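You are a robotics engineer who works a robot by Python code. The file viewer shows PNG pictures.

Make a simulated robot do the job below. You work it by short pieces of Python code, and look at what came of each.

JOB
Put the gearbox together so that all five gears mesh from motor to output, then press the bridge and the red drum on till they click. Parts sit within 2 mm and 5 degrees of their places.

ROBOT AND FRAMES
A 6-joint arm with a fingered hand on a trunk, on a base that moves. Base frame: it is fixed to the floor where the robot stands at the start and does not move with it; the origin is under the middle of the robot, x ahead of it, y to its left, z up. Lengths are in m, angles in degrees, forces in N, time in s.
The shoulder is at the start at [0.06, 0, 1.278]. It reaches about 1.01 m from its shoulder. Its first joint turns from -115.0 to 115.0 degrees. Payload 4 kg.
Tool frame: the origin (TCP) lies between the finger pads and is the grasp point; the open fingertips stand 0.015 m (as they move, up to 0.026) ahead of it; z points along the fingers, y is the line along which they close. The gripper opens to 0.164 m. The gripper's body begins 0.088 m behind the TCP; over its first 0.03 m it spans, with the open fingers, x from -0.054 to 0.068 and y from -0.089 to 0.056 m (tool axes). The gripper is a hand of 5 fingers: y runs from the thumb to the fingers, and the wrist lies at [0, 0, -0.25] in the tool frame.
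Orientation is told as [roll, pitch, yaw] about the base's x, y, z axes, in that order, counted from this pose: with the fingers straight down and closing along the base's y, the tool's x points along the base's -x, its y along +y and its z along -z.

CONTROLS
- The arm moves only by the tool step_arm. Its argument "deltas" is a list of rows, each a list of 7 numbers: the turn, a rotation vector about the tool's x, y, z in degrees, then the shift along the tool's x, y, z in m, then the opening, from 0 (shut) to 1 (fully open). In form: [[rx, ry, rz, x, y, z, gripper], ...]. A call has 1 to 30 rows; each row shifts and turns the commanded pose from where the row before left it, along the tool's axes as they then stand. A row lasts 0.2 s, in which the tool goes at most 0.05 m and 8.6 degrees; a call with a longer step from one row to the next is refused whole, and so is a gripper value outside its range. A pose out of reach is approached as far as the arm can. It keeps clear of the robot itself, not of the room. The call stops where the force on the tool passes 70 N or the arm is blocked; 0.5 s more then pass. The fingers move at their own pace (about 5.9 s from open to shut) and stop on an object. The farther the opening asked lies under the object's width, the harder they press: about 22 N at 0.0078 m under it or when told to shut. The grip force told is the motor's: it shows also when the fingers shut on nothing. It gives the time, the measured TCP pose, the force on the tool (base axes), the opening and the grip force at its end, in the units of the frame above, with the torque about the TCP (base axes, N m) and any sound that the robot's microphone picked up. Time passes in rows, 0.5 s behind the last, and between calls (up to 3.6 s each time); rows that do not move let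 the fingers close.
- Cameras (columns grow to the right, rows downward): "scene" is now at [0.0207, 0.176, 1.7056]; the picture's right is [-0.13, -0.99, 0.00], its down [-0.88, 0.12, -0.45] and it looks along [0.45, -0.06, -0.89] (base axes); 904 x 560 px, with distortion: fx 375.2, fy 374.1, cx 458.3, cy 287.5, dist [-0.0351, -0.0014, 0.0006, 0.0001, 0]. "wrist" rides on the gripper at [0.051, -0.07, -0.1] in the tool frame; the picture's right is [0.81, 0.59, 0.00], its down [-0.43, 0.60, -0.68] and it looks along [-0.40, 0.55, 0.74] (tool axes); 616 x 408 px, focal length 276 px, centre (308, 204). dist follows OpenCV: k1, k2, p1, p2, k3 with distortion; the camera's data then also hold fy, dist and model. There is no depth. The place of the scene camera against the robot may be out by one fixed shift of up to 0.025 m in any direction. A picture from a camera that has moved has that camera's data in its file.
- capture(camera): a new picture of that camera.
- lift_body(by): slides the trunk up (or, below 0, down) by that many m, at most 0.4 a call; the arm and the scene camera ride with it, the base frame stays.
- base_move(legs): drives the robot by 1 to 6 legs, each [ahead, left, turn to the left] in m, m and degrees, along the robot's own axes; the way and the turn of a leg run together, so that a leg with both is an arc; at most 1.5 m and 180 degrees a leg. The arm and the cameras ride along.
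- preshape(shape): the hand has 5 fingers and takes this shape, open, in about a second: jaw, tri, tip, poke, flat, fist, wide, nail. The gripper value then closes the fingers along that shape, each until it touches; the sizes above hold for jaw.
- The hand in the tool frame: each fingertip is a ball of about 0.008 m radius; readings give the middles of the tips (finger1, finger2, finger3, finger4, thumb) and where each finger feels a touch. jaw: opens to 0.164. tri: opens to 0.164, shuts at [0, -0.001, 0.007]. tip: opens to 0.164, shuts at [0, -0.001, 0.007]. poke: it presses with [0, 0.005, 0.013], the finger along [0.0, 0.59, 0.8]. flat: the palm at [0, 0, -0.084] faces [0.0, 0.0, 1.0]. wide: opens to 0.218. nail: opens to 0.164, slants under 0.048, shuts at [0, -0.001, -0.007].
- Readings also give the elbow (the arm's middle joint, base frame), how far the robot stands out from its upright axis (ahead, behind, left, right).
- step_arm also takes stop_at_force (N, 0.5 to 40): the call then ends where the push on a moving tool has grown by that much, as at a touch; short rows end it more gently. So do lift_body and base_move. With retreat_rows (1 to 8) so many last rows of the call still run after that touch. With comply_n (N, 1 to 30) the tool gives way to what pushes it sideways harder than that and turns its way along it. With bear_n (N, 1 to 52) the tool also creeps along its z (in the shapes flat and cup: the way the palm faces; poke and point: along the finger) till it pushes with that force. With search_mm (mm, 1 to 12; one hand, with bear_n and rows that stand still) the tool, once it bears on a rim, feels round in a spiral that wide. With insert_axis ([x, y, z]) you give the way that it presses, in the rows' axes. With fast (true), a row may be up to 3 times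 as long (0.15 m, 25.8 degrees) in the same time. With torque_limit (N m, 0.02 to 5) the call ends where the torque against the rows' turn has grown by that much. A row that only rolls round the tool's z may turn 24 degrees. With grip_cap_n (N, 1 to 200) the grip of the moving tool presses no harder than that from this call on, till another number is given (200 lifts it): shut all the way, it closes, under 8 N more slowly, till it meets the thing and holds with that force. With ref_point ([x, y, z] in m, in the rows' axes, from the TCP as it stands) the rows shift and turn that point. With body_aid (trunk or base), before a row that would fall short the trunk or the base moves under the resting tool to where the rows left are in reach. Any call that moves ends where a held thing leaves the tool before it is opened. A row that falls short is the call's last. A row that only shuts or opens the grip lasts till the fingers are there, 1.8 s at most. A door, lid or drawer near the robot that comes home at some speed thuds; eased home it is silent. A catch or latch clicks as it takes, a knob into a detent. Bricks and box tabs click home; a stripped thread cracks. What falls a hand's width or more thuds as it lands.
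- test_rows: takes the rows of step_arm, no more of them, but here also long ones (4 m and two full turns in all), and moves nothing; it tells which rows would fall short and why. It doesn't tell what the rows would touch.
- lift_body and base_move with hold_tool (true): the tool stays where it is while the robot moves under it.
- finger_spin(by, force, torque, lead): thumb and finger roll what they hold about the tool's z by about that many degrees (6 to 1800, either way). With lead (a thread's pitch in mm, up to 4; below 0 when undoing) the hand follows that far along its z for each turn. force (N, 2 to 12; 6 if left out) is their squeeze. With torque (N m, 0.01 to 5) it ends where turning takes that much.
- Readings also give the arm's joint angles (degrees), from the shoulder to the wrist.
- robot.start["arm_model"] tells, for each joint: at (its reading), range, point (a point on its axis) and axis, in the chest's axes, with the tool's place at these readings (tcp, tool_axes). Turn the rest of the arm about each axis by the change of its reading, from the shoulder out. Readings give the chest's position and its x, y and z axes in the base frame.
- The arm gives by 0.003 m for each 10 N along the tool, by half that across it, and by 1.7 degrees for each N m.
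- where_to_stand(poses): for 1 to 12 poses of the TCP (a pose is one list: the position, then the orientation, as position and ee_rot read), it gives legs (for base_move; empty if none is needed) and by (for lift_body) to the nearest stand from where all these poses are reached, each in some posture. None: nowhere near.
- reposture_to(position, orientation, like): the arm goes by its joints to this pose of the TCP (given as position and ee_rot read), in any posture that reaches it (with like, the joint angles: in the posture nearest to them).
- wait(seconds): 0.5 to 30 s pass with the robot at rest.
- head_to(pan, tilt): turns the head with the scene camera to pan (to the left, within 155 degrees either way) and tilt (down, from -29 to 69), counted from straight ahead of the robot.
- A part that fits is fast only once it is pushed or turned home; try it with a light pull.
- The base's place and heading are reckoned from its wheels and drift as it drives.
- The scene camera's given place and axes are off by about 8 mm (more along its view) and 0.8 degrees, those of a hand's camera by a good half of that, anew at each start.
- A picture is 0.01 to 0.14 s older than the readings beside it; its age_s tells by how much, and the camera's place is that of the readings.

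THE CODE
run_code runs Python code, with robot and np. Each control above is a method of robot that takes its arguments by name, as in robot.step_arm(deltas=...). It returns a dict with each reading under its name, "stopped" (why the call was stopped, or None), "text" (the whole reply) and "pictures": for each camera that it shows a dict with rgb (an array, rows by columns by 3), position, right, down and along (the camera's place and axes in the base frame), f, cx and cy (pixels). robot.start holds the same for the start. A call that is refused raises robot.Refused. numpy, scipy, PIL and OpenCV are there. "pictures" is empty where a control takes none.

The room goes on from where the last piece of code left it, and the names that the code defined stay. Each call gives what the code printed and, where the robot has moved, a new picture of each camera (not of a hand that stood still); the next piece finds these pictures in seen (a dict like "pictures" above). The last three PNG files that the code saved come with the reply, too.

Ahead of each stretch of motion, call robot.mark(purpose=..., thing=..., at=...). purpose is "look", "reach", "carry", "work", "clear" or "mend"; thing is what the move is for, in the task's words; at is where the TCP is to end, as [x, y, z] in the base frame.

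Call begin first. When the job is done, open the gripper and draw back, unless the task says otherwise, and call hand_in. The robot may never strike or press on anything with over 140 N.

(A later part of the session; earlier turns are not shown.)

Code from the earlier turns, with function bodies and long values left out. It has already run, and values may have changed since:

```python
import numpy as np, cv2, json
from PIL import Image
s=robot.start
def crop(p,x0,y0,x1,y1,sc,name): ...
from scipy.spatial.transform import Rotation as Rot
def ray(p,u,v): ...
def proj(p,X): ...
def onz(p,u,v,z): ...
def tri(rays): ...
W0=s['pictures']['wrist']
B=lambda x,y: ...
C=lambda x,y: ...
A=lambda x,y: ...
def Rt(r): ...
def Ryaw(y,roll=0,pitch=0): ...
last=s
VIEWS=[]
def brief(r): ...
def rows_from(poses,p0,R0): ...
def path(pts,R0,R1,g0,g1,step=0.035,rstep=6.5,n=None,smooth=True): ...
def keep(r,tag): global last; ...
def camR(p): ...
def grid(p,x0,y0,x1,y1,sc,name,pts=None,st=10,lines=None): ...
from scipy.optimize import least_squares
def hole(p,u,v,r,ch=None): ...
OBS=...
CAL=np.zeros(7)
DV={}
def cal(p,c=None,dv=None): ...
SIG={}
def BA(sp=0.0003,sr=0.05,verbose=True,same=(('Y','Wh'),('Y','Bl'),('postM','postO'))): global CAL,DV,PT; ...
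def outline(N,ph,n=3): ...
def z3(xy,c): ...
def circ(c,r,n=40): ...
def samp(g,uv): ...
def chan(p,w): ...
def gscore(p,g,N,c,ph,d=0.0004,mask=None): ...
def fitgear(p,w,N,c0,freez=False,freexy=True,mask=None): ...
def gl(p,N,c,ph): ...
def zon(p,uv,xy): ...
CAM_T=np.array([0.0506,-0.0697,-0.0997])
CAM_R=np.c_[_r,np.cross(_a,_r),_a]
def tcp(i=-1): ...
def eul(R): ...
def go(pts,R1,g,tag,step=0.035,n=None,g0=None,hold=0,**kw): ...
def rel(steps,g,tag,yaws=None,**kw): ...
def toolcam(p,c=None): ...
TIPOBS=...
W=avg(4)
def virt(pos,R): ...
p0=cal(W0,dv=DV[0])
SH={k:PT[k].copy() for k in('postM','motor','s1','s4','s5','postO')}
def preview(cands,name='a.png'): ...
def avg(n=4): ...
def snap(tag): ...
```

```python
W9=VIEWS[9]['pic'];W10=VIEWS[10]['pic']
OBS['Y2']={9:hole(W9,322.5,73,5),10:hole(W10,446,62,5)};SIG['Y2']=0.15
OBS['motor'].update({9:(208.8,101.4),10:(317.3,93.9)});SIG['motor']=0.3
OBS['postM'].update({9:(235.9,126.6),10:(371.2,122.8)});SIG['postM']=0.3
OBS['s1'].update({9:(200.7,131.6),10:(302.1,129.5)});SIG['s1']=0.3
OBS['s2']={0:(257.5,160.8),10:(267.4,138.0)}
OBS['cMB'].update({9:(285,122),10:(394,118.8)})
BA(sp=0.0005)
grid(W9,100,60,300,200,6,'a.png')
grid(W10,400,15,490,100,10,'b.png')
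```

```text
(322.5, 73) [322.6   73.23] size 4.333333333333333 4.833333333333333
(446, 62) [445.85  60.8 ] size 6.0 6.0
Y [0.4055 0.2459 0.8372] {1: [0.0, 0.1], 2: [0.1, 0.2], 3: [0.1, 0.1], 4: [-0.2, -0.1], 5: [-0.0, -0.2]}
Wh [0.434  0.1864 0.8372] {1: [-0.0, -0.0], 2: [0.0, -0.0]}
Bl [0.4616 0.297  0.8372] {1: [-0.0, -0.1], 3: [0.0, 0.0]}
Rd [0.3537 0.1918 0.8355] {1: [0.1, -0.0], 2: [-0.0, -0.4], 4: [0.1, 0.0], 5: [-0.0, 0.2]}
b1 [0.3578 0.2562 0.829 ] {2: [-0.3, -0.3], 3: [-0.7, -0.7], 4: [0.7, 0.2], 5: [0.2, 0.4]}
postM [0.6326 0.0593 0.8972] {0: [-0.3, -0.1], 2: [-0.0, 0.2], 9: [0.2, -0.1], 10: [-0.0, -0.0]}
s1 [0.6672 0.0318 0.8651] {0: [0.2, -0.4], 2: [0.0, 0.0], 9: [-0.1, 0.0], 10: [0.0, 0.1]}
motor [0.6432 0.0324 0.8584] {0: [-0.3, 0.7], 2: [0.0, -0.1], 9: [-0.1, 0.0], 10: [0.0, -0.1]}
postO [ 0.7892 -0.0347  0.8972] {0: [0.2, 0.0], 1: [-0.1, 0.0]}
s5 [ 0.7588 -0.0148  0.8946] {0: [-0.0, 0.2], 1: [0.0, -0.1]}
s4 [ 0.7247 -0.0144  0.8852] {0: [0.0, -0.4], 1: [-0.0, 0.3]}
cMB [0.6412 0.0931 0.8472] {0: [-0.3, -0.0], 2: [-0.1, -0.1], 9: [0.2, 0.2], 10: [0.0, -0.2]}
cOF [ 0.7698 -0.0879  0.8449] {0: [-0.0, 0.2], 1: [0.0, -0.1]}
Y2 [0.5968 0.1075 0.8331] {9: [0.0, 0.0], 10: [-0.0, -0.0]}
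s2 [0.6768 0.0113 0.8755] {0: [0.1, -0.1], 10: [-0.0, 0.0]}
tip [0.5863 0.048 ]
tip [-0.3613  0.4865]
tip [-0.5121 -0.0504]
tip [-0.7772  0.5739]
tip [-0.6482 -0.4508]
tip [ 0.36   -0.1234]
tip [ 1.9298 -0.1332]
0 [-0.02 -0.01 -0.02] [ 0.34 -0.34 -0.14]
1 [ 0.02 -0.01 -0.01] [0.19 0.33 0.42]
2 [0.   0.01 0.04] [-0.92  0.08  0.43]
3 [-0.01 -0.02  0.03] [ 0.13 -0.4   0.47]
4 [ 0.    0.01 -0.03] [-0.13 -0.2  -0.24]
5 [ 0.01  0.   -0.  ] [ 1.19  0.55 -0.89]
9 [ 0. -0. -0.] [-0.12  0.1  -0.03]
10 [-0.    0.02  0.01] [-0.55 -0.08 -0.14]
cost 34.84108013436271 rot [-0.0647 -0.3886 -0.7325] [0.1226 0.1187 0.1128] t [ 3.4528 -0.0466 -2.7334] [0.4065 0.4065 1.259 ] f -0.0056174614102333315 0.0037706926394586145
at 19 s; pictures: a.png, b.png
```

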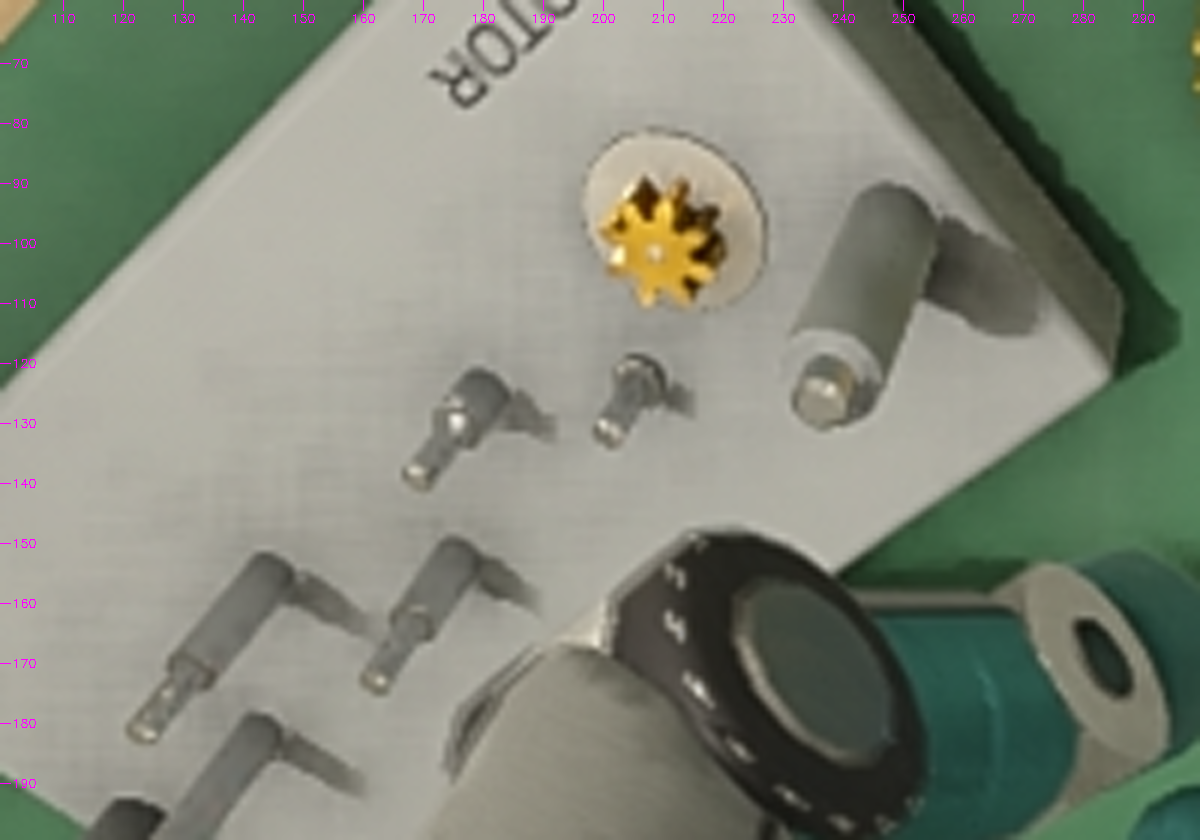

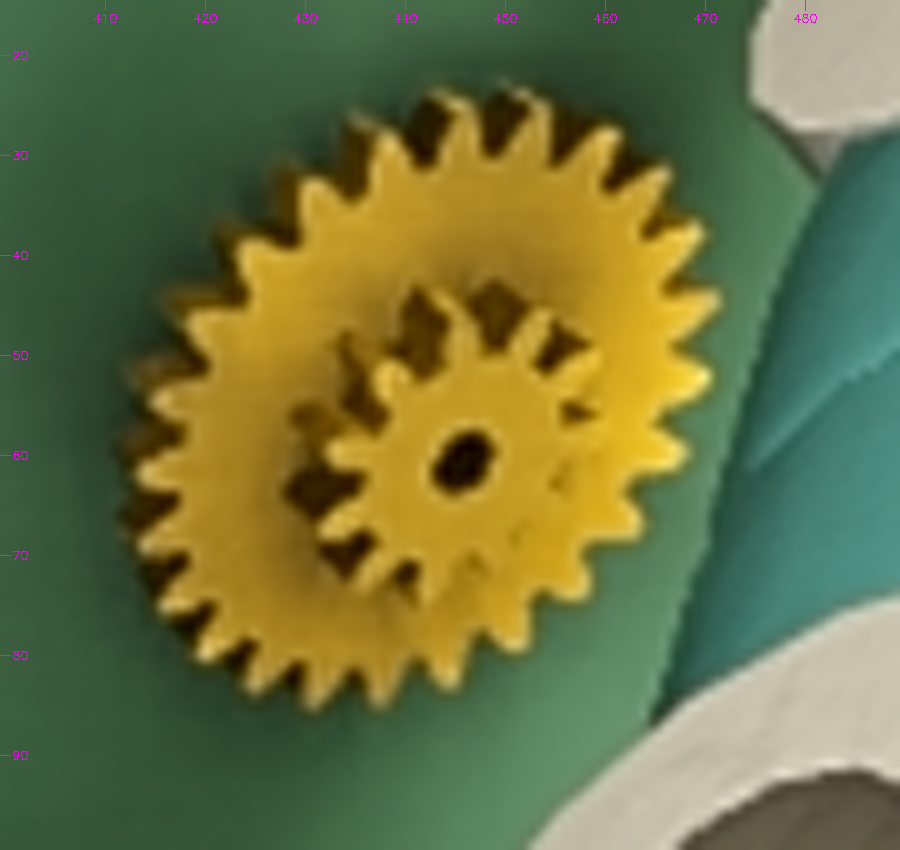

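```python
OBS['s2'][9]=(169.3,138.7);OBS['s3']={0:(242.6,172),9:(161.8,173.2)};OBS['s4'][9]=(123.2,181.2)
BA(sp=0.0005,verbose=False)
for a,b in zip(['motor','s1','s2','s3','s4','s5'],['s1','s2','s3','s4','s5','postO']): print(b,PT[b],np.linalg.norm((PT[a]-PT[b])[:2]))
robot.mark(purpose='mend',thing='yellow gear',at=[0.597,0.1075,0.84])
r=robot.preshape(shape='nail');keep(r,'nail');brief(r)
r=go([[0.63,0.075,0.94],[0.597,0.1075,0.93],[0.597,0.1075,0.89]],Ryaw(5),0.18,'hoverY2',n=24)
W=VIEWS[-1]['pic']
grid(W,180,100,420,290,5,'a.png')
sc=robot.capture(camera='scene')['pictures']['scene'];grid(sc,400,150,530,280,8,'b.png')
```

```text
cost 37.87148318491862 rot [-0.0516 -0.3784 -0.722 ] [0.122  0.1179 0.1133] t [ 3.4229 -0.0169 -2.7687] [0.4048 0.4062 1.267 ] f -0.007604286726926003 0.00389013267076063
s1 [0.6666 0.0317 0.8657] 0.023978612569495687
s2 [0.6775 0.0115 0.8737] 0.02296168705088254
s3 [0.7083 0.0107 0.8813] 0.030794245774005503
s4 [ 0.722  -0.0153  0.8889] 0.029447487750754116
s5 [ 0.7573 -0.0155  0.8963] 0.03530139280724926
postO [ 0.7891 -0.0353  0.8977] 0.037456423042147746
{'stopped': None, 'time': 19.5, 'position': [0.6639, 0.0314, 0.9364], 'ee_rot': [-0.2, -0.1, -31.1], 'ft_force': [-0.2, 0.2, -0.8], 'ft_torque': [0.02, 0.03, -0.02], 'finger_gap': 0.1566, 'finger_force': 0.0, 'shape': 'nail', 'fingertips': [[0.1124, -0.0369, -0.0106], [0.0514, 0.0688, 0.0084], [-0.0515, 0.0717, 0.0092], [-0.113, -0.0371, -0.0107], [0.0005, -0.0858, 0.0087]], 'joint angles': [-3.0, 52.5, 0.0, 85.6, -0.2, 41.8, -55.7], 'chest position': [0.0027, 0.0025, 1.2781]}
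{'stopped': None, 'time': 24.8, 'position': [0.5978, 0.1056, 0.8886], 'ee_rot': [0.3, 0.1, 5.1], 'ft_force': [0.0, 0.2, 0.1], 'ft_torque': [0.0, -0.05, 0.02], 'finger_gap': 0.0295, 'finger_force': 0.1, 'shape': 'nail', 'fingertips': [[0.1127, -0.0365, -0.0112], [0.0139, 0.0181, -0.0072], [-0.013, 0.0181, -0.0071], [-0.1133, -0.036, -0.0107], [-0.0005, -0.0235, -0.0068]], 'joint angles': [-10.9, 51.6, 0.0, 97.0, 0.6, 31.3, -84.7], "joints allow a turn about the tool's z of": [250.0, -80.0], 'chest position': [0.0025, 0.003, 1.2781]}
view 12 tcp [0.5949 0.1057 0.8902] [0.2696 0.138  5.1422]
at 25 s; pictures: scene, wrist, a.png, b.png
```

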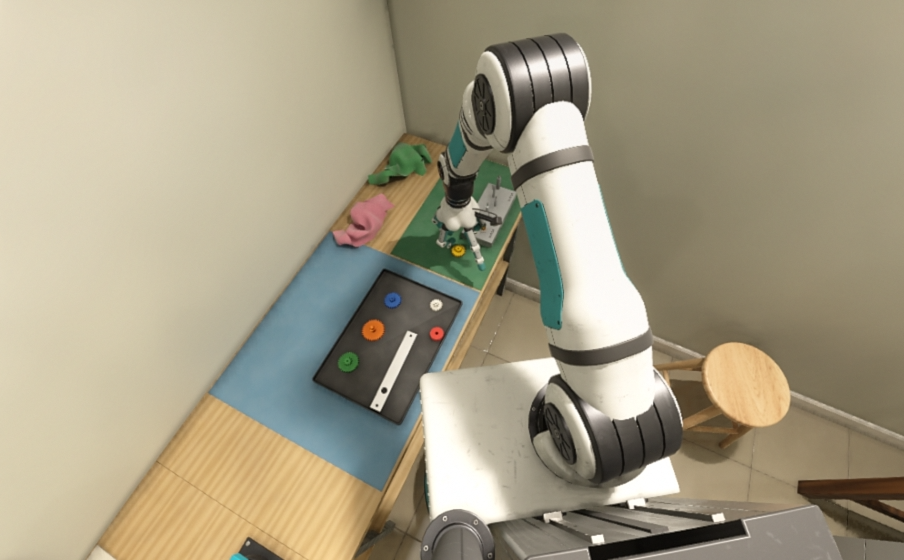

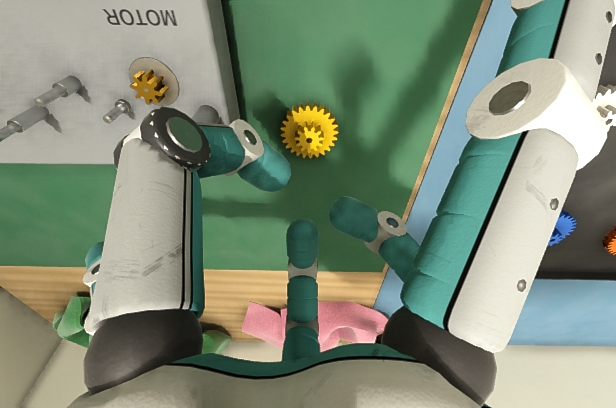

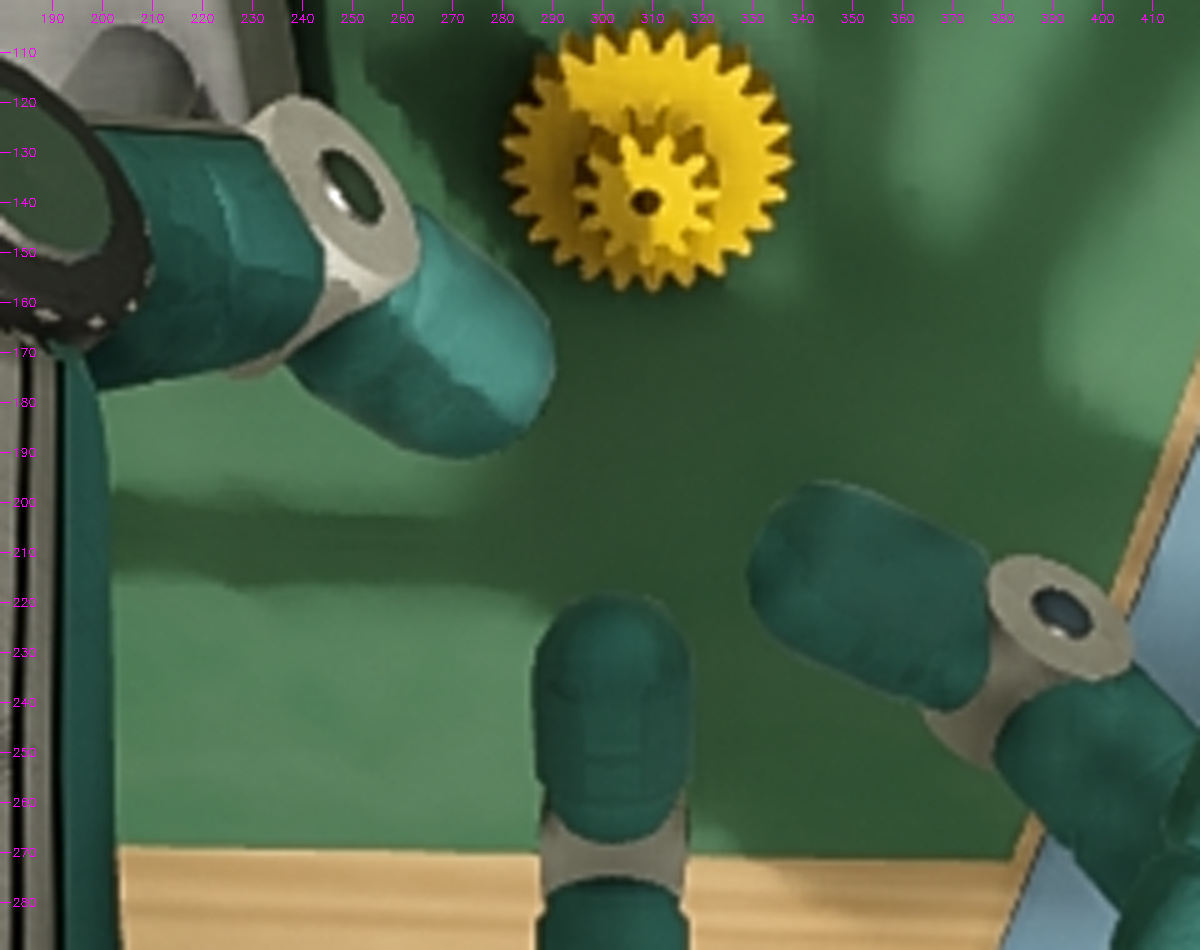

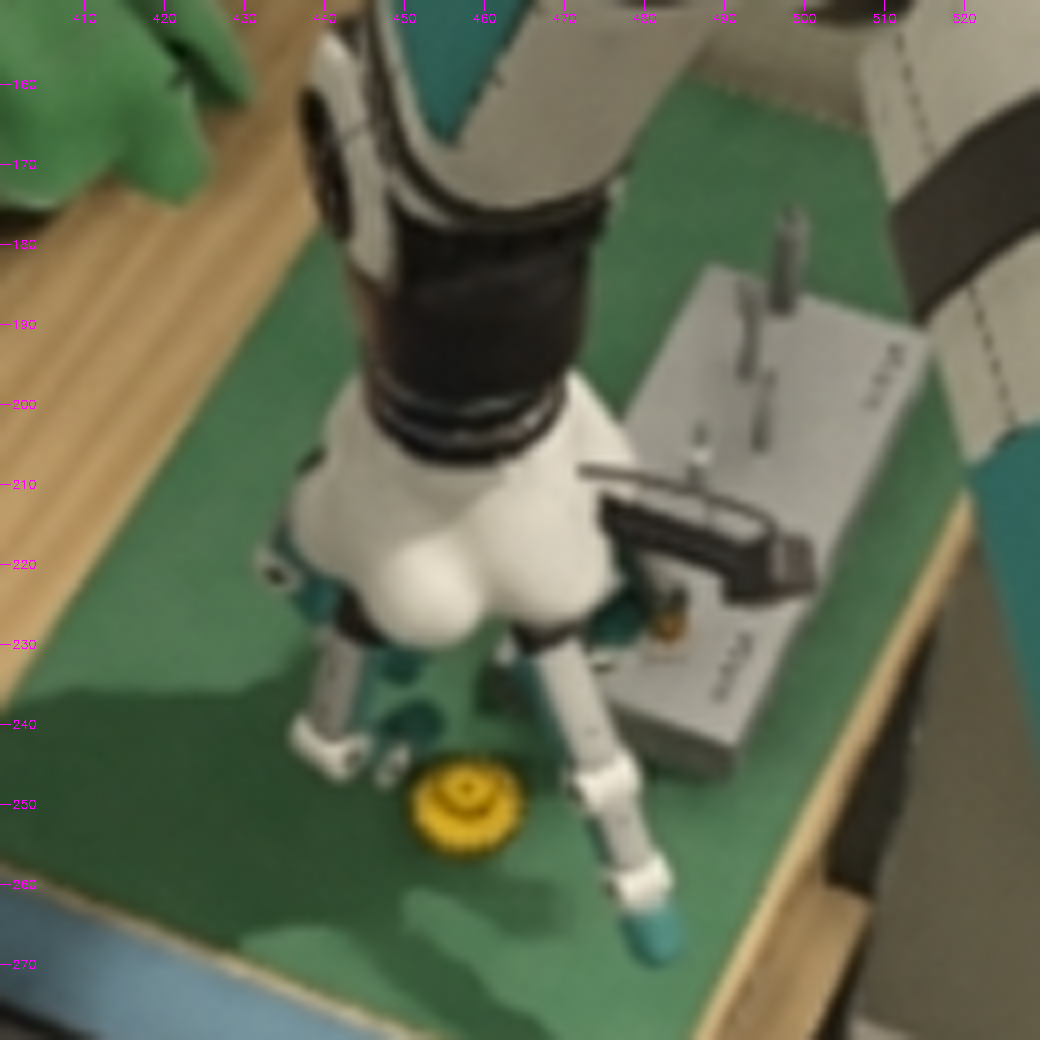

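```python
W12=VIEWS[12]['pic']
OBS['Y2'][12]=hole(W12,309,140,5)
grid(W12,0,40,200,150,6,'b.png',pts=proj(cal(W12),np.array([PT[k] for k in('motor','s1','s2','s3')])))
r=robot.preshape(shape='tri');keep(r,'tri');brief(r)
r=go([0.597,0.1075,0.856],Ryaw(5),0.14,'lowY2',n=26)
W=VIEWS[-1]['pic']
grid(W,250,120,370,240,9,'a.png')
```

```text
(309, 140) [308.42 140.13] size 6.5 5.333333333333333
{'stopped': None, 'time': 25.7, 'position': [0.5979, 0.1055, 0.8887], 'ee_rot': [0.3, 0.1, 5.0], 'ft_force': [0.0, 0.0, -0.1], 'ft_torque': [0.0, 0.02, 0.0], 'finger_gap': 0.1557, 'finger_force': 0.0, 'shape': 'tri', 'fingertips': [[0.1127, -0.0365, -0.0112], [0.05, 0.069, 0.0077], [-0.0504, 0.0688, 0.0083], [-0.1133, -0.036, -0.0107], [0.0004, -0.0878, 0.0072]], 'joint angles': [-10.9, 51.6, 0.0, 97.1, 0.6, 31.3, -84.7], 'chest position': [0.0025, 0.0029, 1.2781]}
{'stopped': None, 'time': 33.6, 'position': [0.5985, 0.1083, 0.8542], 'ee_rot': [0.2, -0.3, 5.1], 'ft_force': [-0.2, 0.2, -0.9], 'ft_torque': [0.02, 0.0, 0.0], 'finger_gap': 0.0228, 'finger_force': 0.0, 'shape': 'tri', 'fingertips': [[0.1104, -0.0353, -0.0077], [0.0108, 0.0165, 0.0068], [-0.0106, 0.016, 0.0071], [-0.1133, -0.036, -0.0107], [0.0003, -0.0197, 0.007]], 'joint angles': [-11.2, 56.3, 0.0, 94.6, 0.3, 28.6, -84.1], "joints allow a turn about the tool's z of": [250.0, -90.0], 'chest position': [0.0025, 0.003, 1.2781]}
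view 14 tcp [0.5985 0.1086 0.855 ] [ 0.0428 -0.2363  5.0083]
at 34 s; pictures: scene, wrist, b.png, a.png
```

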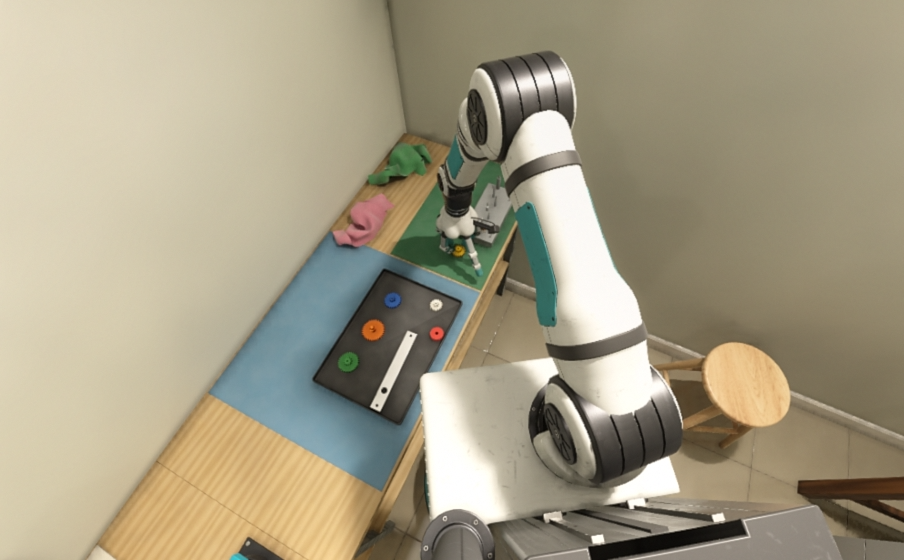

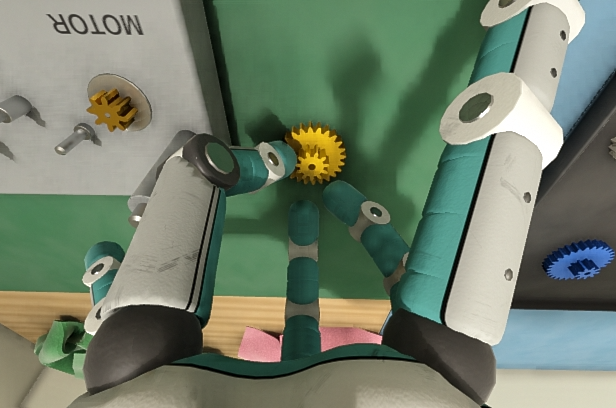

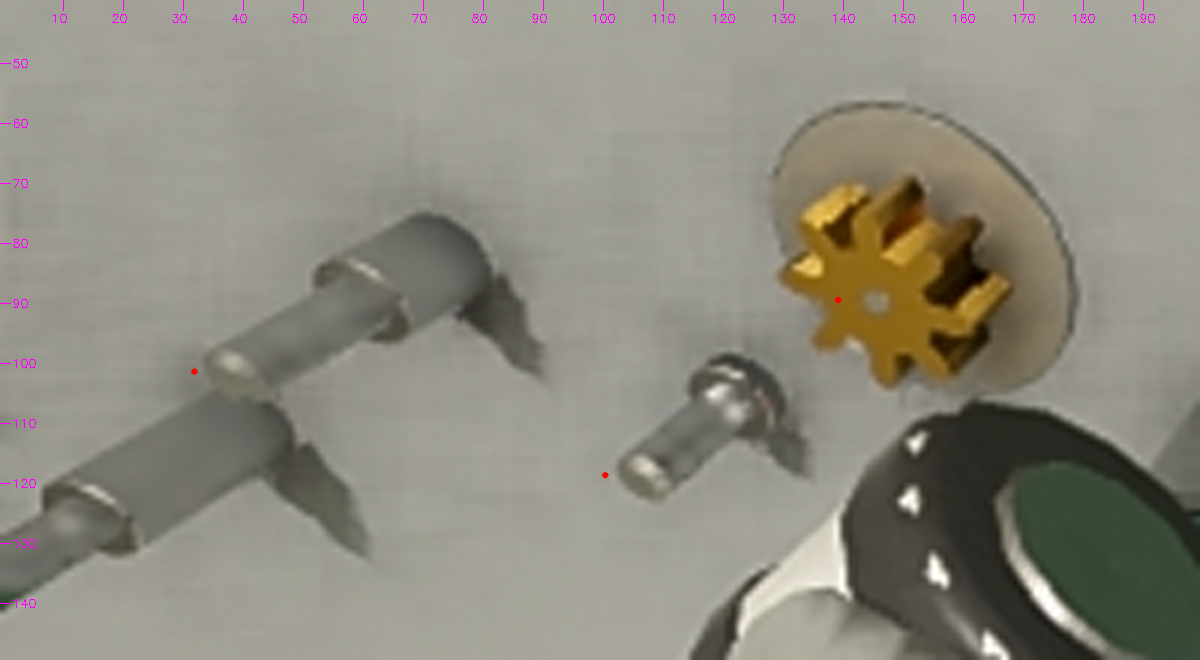

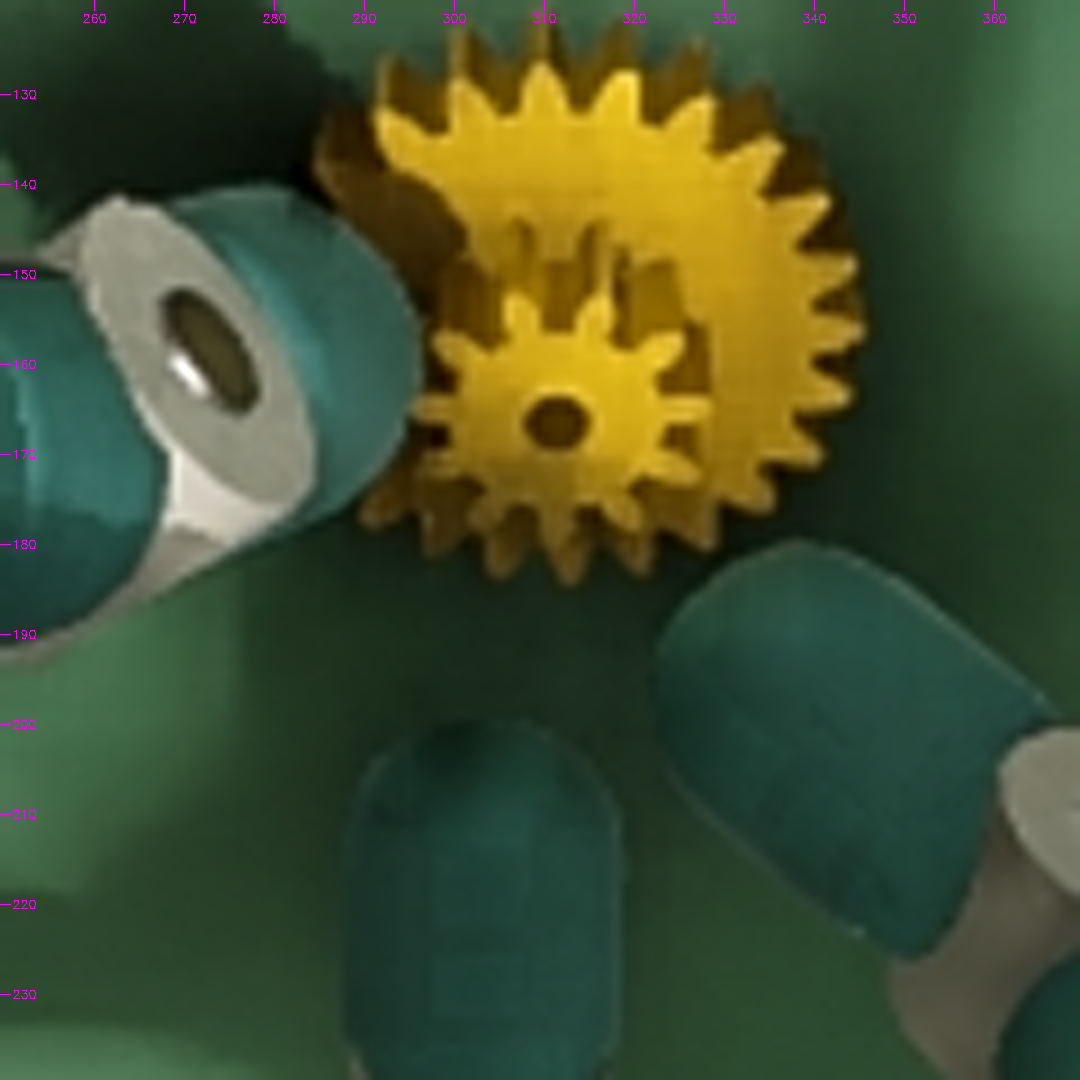

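```python
W14=VIEWS[14]['pic']
OBS['Y2'][14]=hole(W14,311.3,166.5,6)
OBS['motor'][12]=(145.3,89.4);OBS['s1'][12]=(106.6,119.0);OBS['s2'][12]=(38.6,101.9)
grid(W14,0,0,200,240,5,'a.png')
def FK(j,chest=None):
    m=s['arm_model'];p=np.array(m['tcp']);R=np.array(m['tool_axes']).T
    for i in range(6,-1,-1):
        ax=np.array(m['axis'][i])
        if not ax.any(): continue
        Q=Rot.from_rotvec(ax/np.linalg.norm(ax)*np.radians(j[i]-m['at'][i])).as_matrix();o=np.array(m['point'][i]);p=o+Q@(p-o);R=Q@R
    return p,R
BA(sp=0.0012,sr=0.1)
for i in DV:
    t=tcp(i)[0]+DV[i][3:]
    print(i,'cam-true',(tcp(i)[0]-t)*1e3,'read-true',(VIEWS[i]['pos']-t)*1e3,'fk',(FK(VIEWS[i]['j'])[0]+s['chest position']-t)*1e3)
```

```text
(311.3, 166.5) [310.14 168.89] size 10.5 9.833333333333334
Y [0.4051 0.2461 0.8378] {1: [0.0, 0.1], 2: [0.0, 0.1], 3: [0.1, 0.1], 4: [-0.2, -0.1], 5: [-0.0, -0.1]}
Wh [0.4336 0.1865 0.8378] {1: [0.0, -0.0], 2: [0.0, 0.0]}
Bl [0.4614 0.2974 0.8378] {1: [0.0, -0.0], 3: [0.0, 0.0]}
Rd [0.3533 0.1921 0.8361] {1: [-0.1, -0.0], 2: [0.1, -0.1], 4: [0.1, 0.0], 5: [-0.1, 0.0]}
b1 [0.3572 0.2562 0.8305] {2: [-0.3, -0.3], 3: [-0.8, -0.4], 4: [0.6, 0.2], 5: [0.2, 0.3]}
postM [0.6306 0.0598 0.8978] {0: [-0.2, -0.1], 2: [-0.0, 0.2], 9: [0.2, -0.1], 10: [-0.1, -0.1]}
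s1 [0.665  0.0327 0.8655] {0: [0.4, -0.3], 2: [0.1, 0.0], 9: [-0.1, 0.1], 10: [0.1, 0.1], 12: [-0.1, -0.1]}
motor [0.641  0.0332 0.8589] {0: [-0.2, 0.7], 2: [0.0, -0.2], 9: [-0.1, -0.0], 10: [-0.1, -0.1], 12: [0.0, 0.1]}
postO [ 0.7861 -0.0346  0.8978] {0: [-0.1, 0.0], 1: [0.1, -0.1]}
s5 [ 0.7547 -0.0149  0.8966] {0: [-0.0, 0.2], 1: [0.0, -0.2]}
s4 [ 0.7206 -0.0146  0.8882] {0: [0.0, -0.2], 1: [-0.3, 0.4], 9: [0.1, -0.3]}
cMB [0.6389 0.0937 0.8482] {0: [-0.1, 0.1], 2: [-0.1, -0.0], 9: [0.2, 0.2], 10: [-0.1, -0.2]}
cOF [ 0.7654 -0.0872  0.8471] {0: [-0.0, 0.3], 1: [0.0, -0.2]}
Y2 [0.5946 0.1081 0.8348] {9: [0.0, 0.0], 10: [0.0, 0.0], 12: [-0.0, -0.0], 14: [-0.0, -0.0]}
s2 [0.6759 0.0124 0.8736] {0: [-0.0, -0.2], 10: [0.3, 0.1], 9: [-0.2, 0.2], 12: [0.0, -0.1]}
s3 [0.7067 0.0116 0.8809] {0: [0.1, -0.2], 9: [-0.0, 0.1]}
tip [ 0.5652 -0.0004]
tip [-0.6574  0.2769]
tip [-0.2949  0.3853]
tip [-0.8039  0.5274]
tip [-0.6521 -0.4764]
tip [ 0.166  -0.2437]
tip [2.0304 0.152 ]
0 [-0.01 -0.01 -0.02] [ 0.34 -0.17 -0.25]
1 [-0.   -0.05 -0.01] [ 0.79 -0.07  0.87]
2 [-0.02 -0.01  0.07] [-0.79 -0.04  1.03]
3 [-0.02 -0.05  0.12] [ 0.07 -0.37  0.92]
4 [ 0.02  0.03 -0.11] [-0.04  0.22 -0.15]
5 [ 0.02  0.02 -0.03] [ 1.35  0.97 -0.89]
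9 [-0.01  0.02  0.  ] [-1.19  0.44 -0.23]
10 [0.03 0.04 0.03] [-1.97  0.51 -0.43]
12 [-0.01 -0.02 -0.02] [ 1.24 -0.46 -0.13]
14 [-0.02  0.   -0.  ] [-0.06 -1.05 -0.64]
cost 28.087238214021887 rot [ 0.0039 -0.1408 -0.5074] [0.1617 0.1637 0.1793] t [ 2.837   0.1395 -3.7484] [0.4998 0.4945 1.2517] f -0.0028746533596078977 0.004119953183345146
0 cam-true [-0.3374  0.1706  0.2521] read-true [-0.2899 -0.3249  0.2309] fk [-1.549  -0.4612  2.1905]
1 cam-true [-0.793   0.0723 -0.8661] read-true [-1.156   0.166   0.4888] fk [-1.7085 -0.6454  2.0664]
2 cam-true [ 0.7935  0.0432 -1.0339] read-true [-0.052   0.2574 -0.5438] fk [-0.4587 -1.1788  2.6127]
3 cam-true [-0.0711  0.3694 -0.9227] read-true [ 0.8315 -1.3912 -0.0518] fk [ 0.1447 -2.5014  2.6469]
4 cam-true [ 0.0368 -0.2236  0.1459] read-true [-0.4593 -0.1849  0.6593] fk [-0.5927 -1.9087  3.3673]
5 cam-true [-1.3526 -0.9747  0.8899] read-true [ 0.5882 -1.4347 -0.0131] fk [-0.6772 -2.4689  2.6427]
9 cam-true [ 1.1905 -0.4426  0.2318] read-true [ 1.3897 -1.6271  0.6796] fk [-1.2189 -2.0884  3.5492]
10 cam-true [ 1.9712 -0.5079  0.4269] read-true [ 1.0232 -2.2684  0.7995] fk [-0.5622 -2.3957  2.8698]
12 cam-true [-1.2448  0.4553  0.1285] read-true [ 1.6863  0.3555 -1.4791] fk [-0.5759 -0.6101  3.1427]
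14 cam-true [0.0617 1.0474 0.6367] read-true [ 0.0371  0.7861 -0.125 ] fk [-0.4   -0.204  4.113]
at 34 s; pictures: a.png
```

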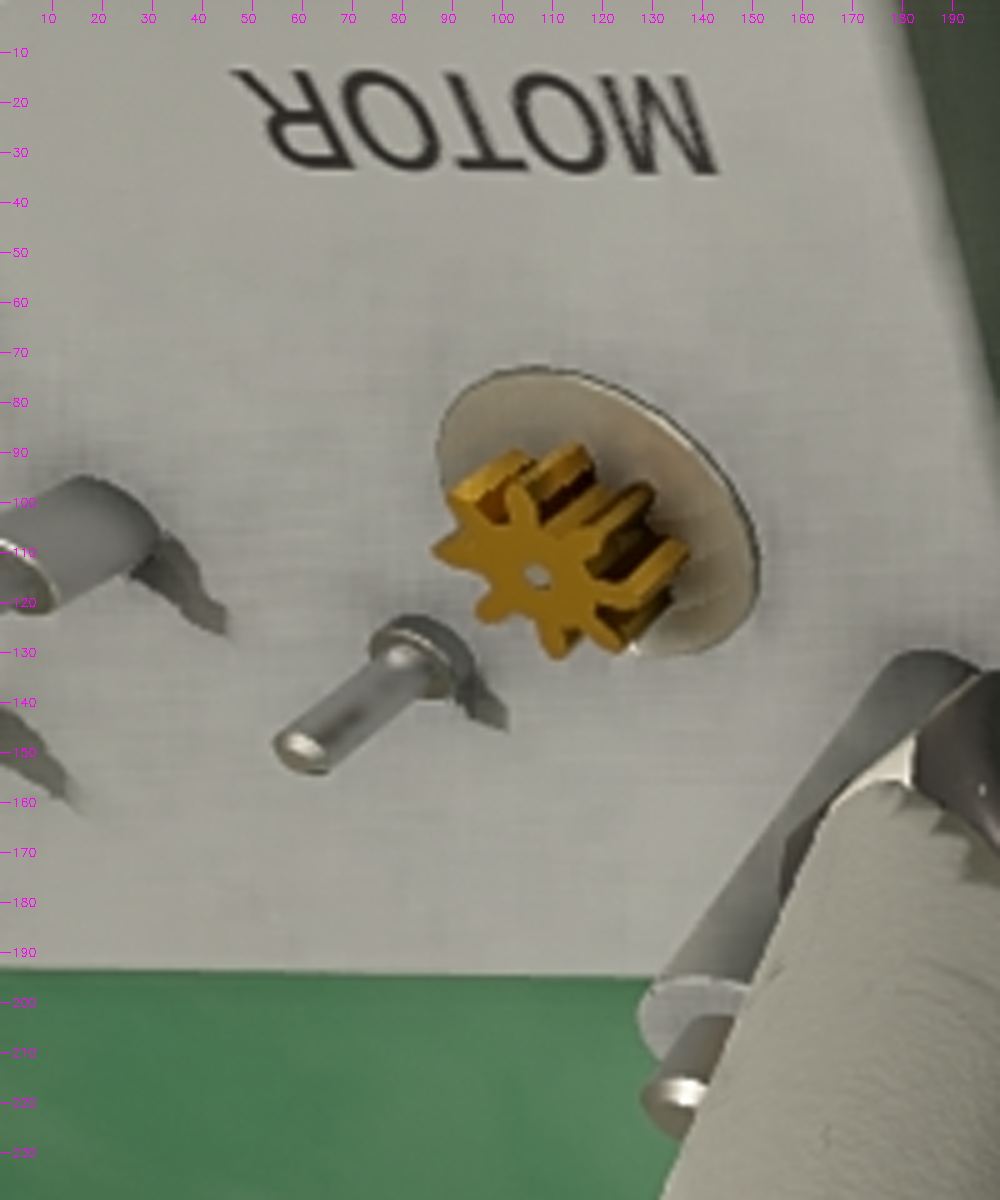

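```python
OBS['Y2'][14]=(311.3,166.5);OBS['motor'][14]=(107,114.5);OBS['s1'][14]=(59.5,150.3)
DIST=[('motor','s1',.024),('s1','s2',.024),('s2','s3',.030),('s3','s4',.030),('s4','s5',.033)]
INTOOL=[(5,'Y',np.array([0,0,0.0073]))]
def BA(sp=0.0008,sr=0.1,verbose=0,same=(('Y','Wh'),('Y','Bl'),('postM','postO'))):
    global CAL,DV,PT
    ks=[k for k in OBS if len(OBS[k])>1]; vs=sorted({i for k in ks for i in OBS[k]})
    X0=[PT[k] if k in PT else tri([ray(cal(VIEWS[i]['pic']),*uv) for i,uv in OBS[k].items()])[0] for k in ks]
    x0=np.r_[CAL,np.ravel([DV.get(i,np.zeros(6)) for i in vs]),np.ravel(X0)]
    T={i:tcp(i) for i in vs}
    pri=np.array([np.r_[Rot.from_matrix(Rt({'ee_rot':VIEWS[i]['rot']})@T[i][1].T).as_rotvec()/2,(VIEWS[i]['pos']-T[i][0])/2] for i in vs])
    per={i:[k for k in ks if i in OBS[k]] for i in vs}
    idx={i:[ks.index(k) for k in per[i]] for i in vs};UV={i:np.array([OBS[k][i] for k in per[i]]) for i in vs};SG={i:np.array([[SIG.get(k,0.5)] for k in per[i]]) for i in vs}
    M0={i:camR(VIEWS[i]['pic']) for i in vs}
    def res(x,pr=False):
        c=x[:7];dv=x[7:7+6*len(vs)].reshape(-1,6);XX=x[7+6*len(vs):].reshape(-1,3);X=dict(zip(ks,XX))
        Rc=Rot.from_rotvec(c[:3]).as_matrix();Rv=Rot.from_rotvec(dv[:,:3]).as_matrix();out=[]
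        for n,i in enumerate(vs):
            y=(XX[idx[i]]-(VIEWS[i]['pic']['position']+M0[i]@c[3:6]+dv[n,3:]))@(Rv[n]@M0[i]@Rc)
            e=276.3*(1+c[6])*y[:,:2]/y[:,2:]+[307.5,203.5]-UV[i];out+=list((e/SG[i]).ravel())
            if pr and n>=len(vs)-pr: print(i,np.degrees(dv[n,:3]).round(2),(dv[n,3:]*1e3).round(2),dict(zip(per[i],e.round(1).tolist())))
        M=CAM_R@Rc;Tt=CAM_T+CAM_R@c[3:6]
        for t,uv in TIPOBS:
            y=(t-Tt)@M; e=276.3*(1+c[6])*y[:2]/y[2]+[307.5,203.5]-uv; out+=list(e/1.2)
        for a,b in same: out.append((X[a][2]-X[b][2])/0.0002)
        for a,b,d in DIST: out.append((np.linalg.norm((X[a]-X[b])[:2])-d)/0.0008)
        for i,k,t in INTOOL: out+=list((T[i][1].T@(X[k]-T[i][0]-dv[vs.index(i),3:])-t)/0.0005)
        out+=list(c[:3]/np.radians(0.4))+list(c[3:6]/[0.003,0.003,0.005])+[c[6]/0.004]
        out+=list(((dv-pri)/np.r_[[np.radians(sr)]*3,[sp]*3]).ravel())
        return np.array(out)
    o=least_squares(res,x0,x_scale=0.001,loss='soft_l1',f_scale=2.); x=o.x
    CAL=x[:7].copy();DV=dict(zip(vs,x[7:7+6*len(vs)].reshape(-1,6)));PT=dict(zip(ks,x[7+6*len(vs):].reshape(-1,3)))
    if verbose: res(x,verbose)
    print('cost %.1f'%o.cost,'rot',np.degrees(CAL[:3]),'t',CAL[3:6]*1e3,'f %.4f'%CAL[6])
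def here(i=None):
    i=len(VIEWS)-1 if i is None else i
    return tcp(i)[0]+DV[i][3:] if i in DV else (tcp(i)[0]+VIEWS[i]['pos'])/2
def cam(i=None):
    i=len(VIEWS)-1 if i is None else i
    return cal(VIEWS[i]['pic'],dv=DV.get(i,np.r_[0,0,0,(VIEWS[i]['pos']-tcp(i)[0])/2]))
BA(verbose=12)
for k in PT: print(k,PT[k])
for a,b,d in DIST: print(a,b,np.linalg.norm((PT[a]-PT[b])[:2]))
print(here(),PT['Y2']-here())
p=cam(14)
fw=fitgear(p,(1,0,-.5),24,PT['Y2']-[0,0,0.008],freez=True);print(fw,zon(p,proj(p,fw[0])[0],PT['Y2']))
for i in (10,12,14):
    print(fitgear(cam(i),(1,.5,-1.5),8,PT['motor'],freexy=False))
```

```text
0 [-0.03 -0.04 -0.07] [ 0.32 -0.36 -0.08] {'postM': [-0.2, -0.1], 's1': [0.3, -0.3], 'motor': [-0.1, 0.7], 'postO': [-0.1, 0.0], 's5': [0.2, 0.2], 's4': [-0.1, -0.2], 'cMB': [-0.1, 0.1], 'cOF': [-0.0, 0.2], 's2': [-0.3, -0.3], 's3': [0.2, -0.1]}
1 [-0.03 -0.07 -0.05] [ 0.28 -0.02  1.23] {'Y': [-0.0, 0.0], 'Wh': [0.0, 0.0], 'Bl': [0.0, -0.0], 'Rd': [-0.1, -0.0], 'postO': [0.1, -0.1], 's5': [-0.1, -0.2], 's4': [-0.3, 0.5], 'cOF': [0.0, -0.2]}
2 [-0.02 -0.03  0.09] [-0.64 -0.13  0.8 ] {'Y': [0.0, 0.1], 'Wh': [-0.0, 0.0], 'Rd': [0.1, -0.2], 'b1': [-0.3, -0.3], 'postM': [-0.0, 0.2], 's1': [0.0, 0.0], 'motor': [0.1, -0.3], 'cMB': [-0.0, -0.0]}
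3 [-0.02 -0.11  0.08] [ 0.19 -0.65  0.93] {'Y': [0.2, 0.1], 'Bl': [-0.0, 0.0], 'b1': [-0.8, -0.5]}
4 [ 0.04 -0.06 -0.1 ] [ 0.02 -0.12 -0.17] {'Y': [-0.2, -0.1], 'Rd': [0.1, 0.1], 'b1': [0.6, 0.2]}
5 [ 0.06 -0.09 -0.02] [ 1.38  0.56 -0.99] {'Y': [-0.0, -0.1], 'Rd': [-0.1, 0.1], 'b1': [0.2, 0.4]}
9 [0.03 0.05 0.06] [-0.8  -0.07 -0.12] {'postM': [0.2, -0.1], 's1': [-0.1, 0.1], 'motor': [-0.1, 0.0], 's4': [0.2, -0.3], 'cMB': [0.1, 0.2], 'Y2': [0.0, -0.0], 's2': [-0.1, 0.3], 's3': [-0.0, 0.1]}
10 [0.02 0.03 0.12] [-1.44 -0.17 -0.68] {'postM': [-0.1, -0.1], 's1': [0.1, 0.1], 'motor': [0.1, -0.2], 'cMB': [-0.1, -0.2], 'Y2': [-0.0, 0.0], 's2': [0.1, 0.1]}
12 [-0.03 -0.03 -0.  ] [ 1.46 -0.59 -0.66] {'s1': [-0.2, -0.0], 'motor': [0.1, 0.2], 'Y2': [0.0, -0.1], 's2': [0.1, -0.2]}
14 [ 0.08 -0.04 -0.  ] [ 0.76 -1.42  0.07] {'s1': [0.1, -0.0], 'motor': [-0.2, -0.1], 'Y2': [-0.0, 0.0]}
cost 34.5 rot [ 0.0684 -0.1394 -0.4332] t [ 2.7932  0.5    -4.8249] f -0.0004
Y [0.4049 0.2456 0.8388]
Wh [0.4332 0.1861 0.8388]
Bl [0.4611 0.2967 0.8388]
Rd [0.353  0.1917 0.8372]
b1 [0.3571 0.2557 0.8314]
postM [0.6309 0.0594 0.8976]
s1 [0.6655 0.0321 0.8652]
motor [0.6414 0.0327 0.8585]
postO [ 0.7864 -0.0355  0.8977]
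s5 [ 0.7544 -0.0157  0.8969]
s4 [ 0.7213 -0.0153  0.8878]
cMB [0.6393 0.0934 0.8479]
cOF [ 0.7654 -0.0881  0.847 ]
Y2 [0.5948 0.108  0.8342]
s2 [0.6767 0.0117 0.8729]
s3 [0.7069 0.0111 0.8809]
motor s1 0.024070666821988853
s1 s2 0.023285256589879132
s2 s3 0.030170517831415642
s3 s4 0.030018231584812843
s4 s5 0.033129195345315554
[0.5993 0.1071 0.855 ] [-0.0045  0.0008 -0.0208]
(array([0.5945, 0.1075, 0.8266]), np.float64(2.489092855349803), np.float64(17.328514081040574)) [0.5947 0.108  0.8257]
(array([0.6414, 0.0327, 0.8585]), np.float64(43.362323294180904), np.float64(19.873867107989753))
(array([0.6414, 0.0327, 0.8585]), np.float64(43.382359481240165), np.float64(19.129405428624384))
(array([0.6414, 0.0327, 0.8585]), np.float64(43.37222521333598), np.float64(21.974647032225082))
at 34 s; pictures: none, as the robot has not moved
```

```python
r=rel([[-0.0012,0.0002,-0.001],[-0.0018,0.0003,-0.002],[-0.0012,0.0002,-0.0025],[-0.0003,0.0001,-0.002],[0,0,-0.001]],0.14,'lowY3')
W=VIEWS[-1]['pic']
grid(W,250,120,370,240,9,'a.png',pts=proj(cam(),PT['Y2']))
grid(W,0,60,200,240,5,'b.png',pts=proj(cam(),np.array([PT['motor'],PT['s1']])))
```

```text
{'stopped': None, 'time': 34.8, 'position': [0.5936, 0.1095, 0.8478], 'ee_rot': [0.2, -0.3, 5.1], 'ft_force': [0.8, -0.5, -0.2], 'ft_torque': [-0.01, 0.0, 0.0], 'finger_gap': 0.0228, 'finger_force': 0.0, 'shape': 'tri', 'fingertips': [[0.1104, -0.0353, -0.0077], [0.0108, 0.0165, 0.0068], [-0.0106, 0.016, 0.0071], [-0.1133, -0.036, -0.0107], [0.0003, -0.0197, 0.007]], 'joint angles': [-11.4, 57.0, 0.0, 95.1, 0.3, 27.5, -83.9], "joints allow a turn about the tool's z of": [250.0, -90.0], 'chest position': [0.0026, 0.003, 1.2781]}
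view 15 tcp [0.5932 0.108  0.8472] [ 0.0229 -0.2368  5.0367]
at 35 s; pictures: scene, wrist, a.png, b.png
```

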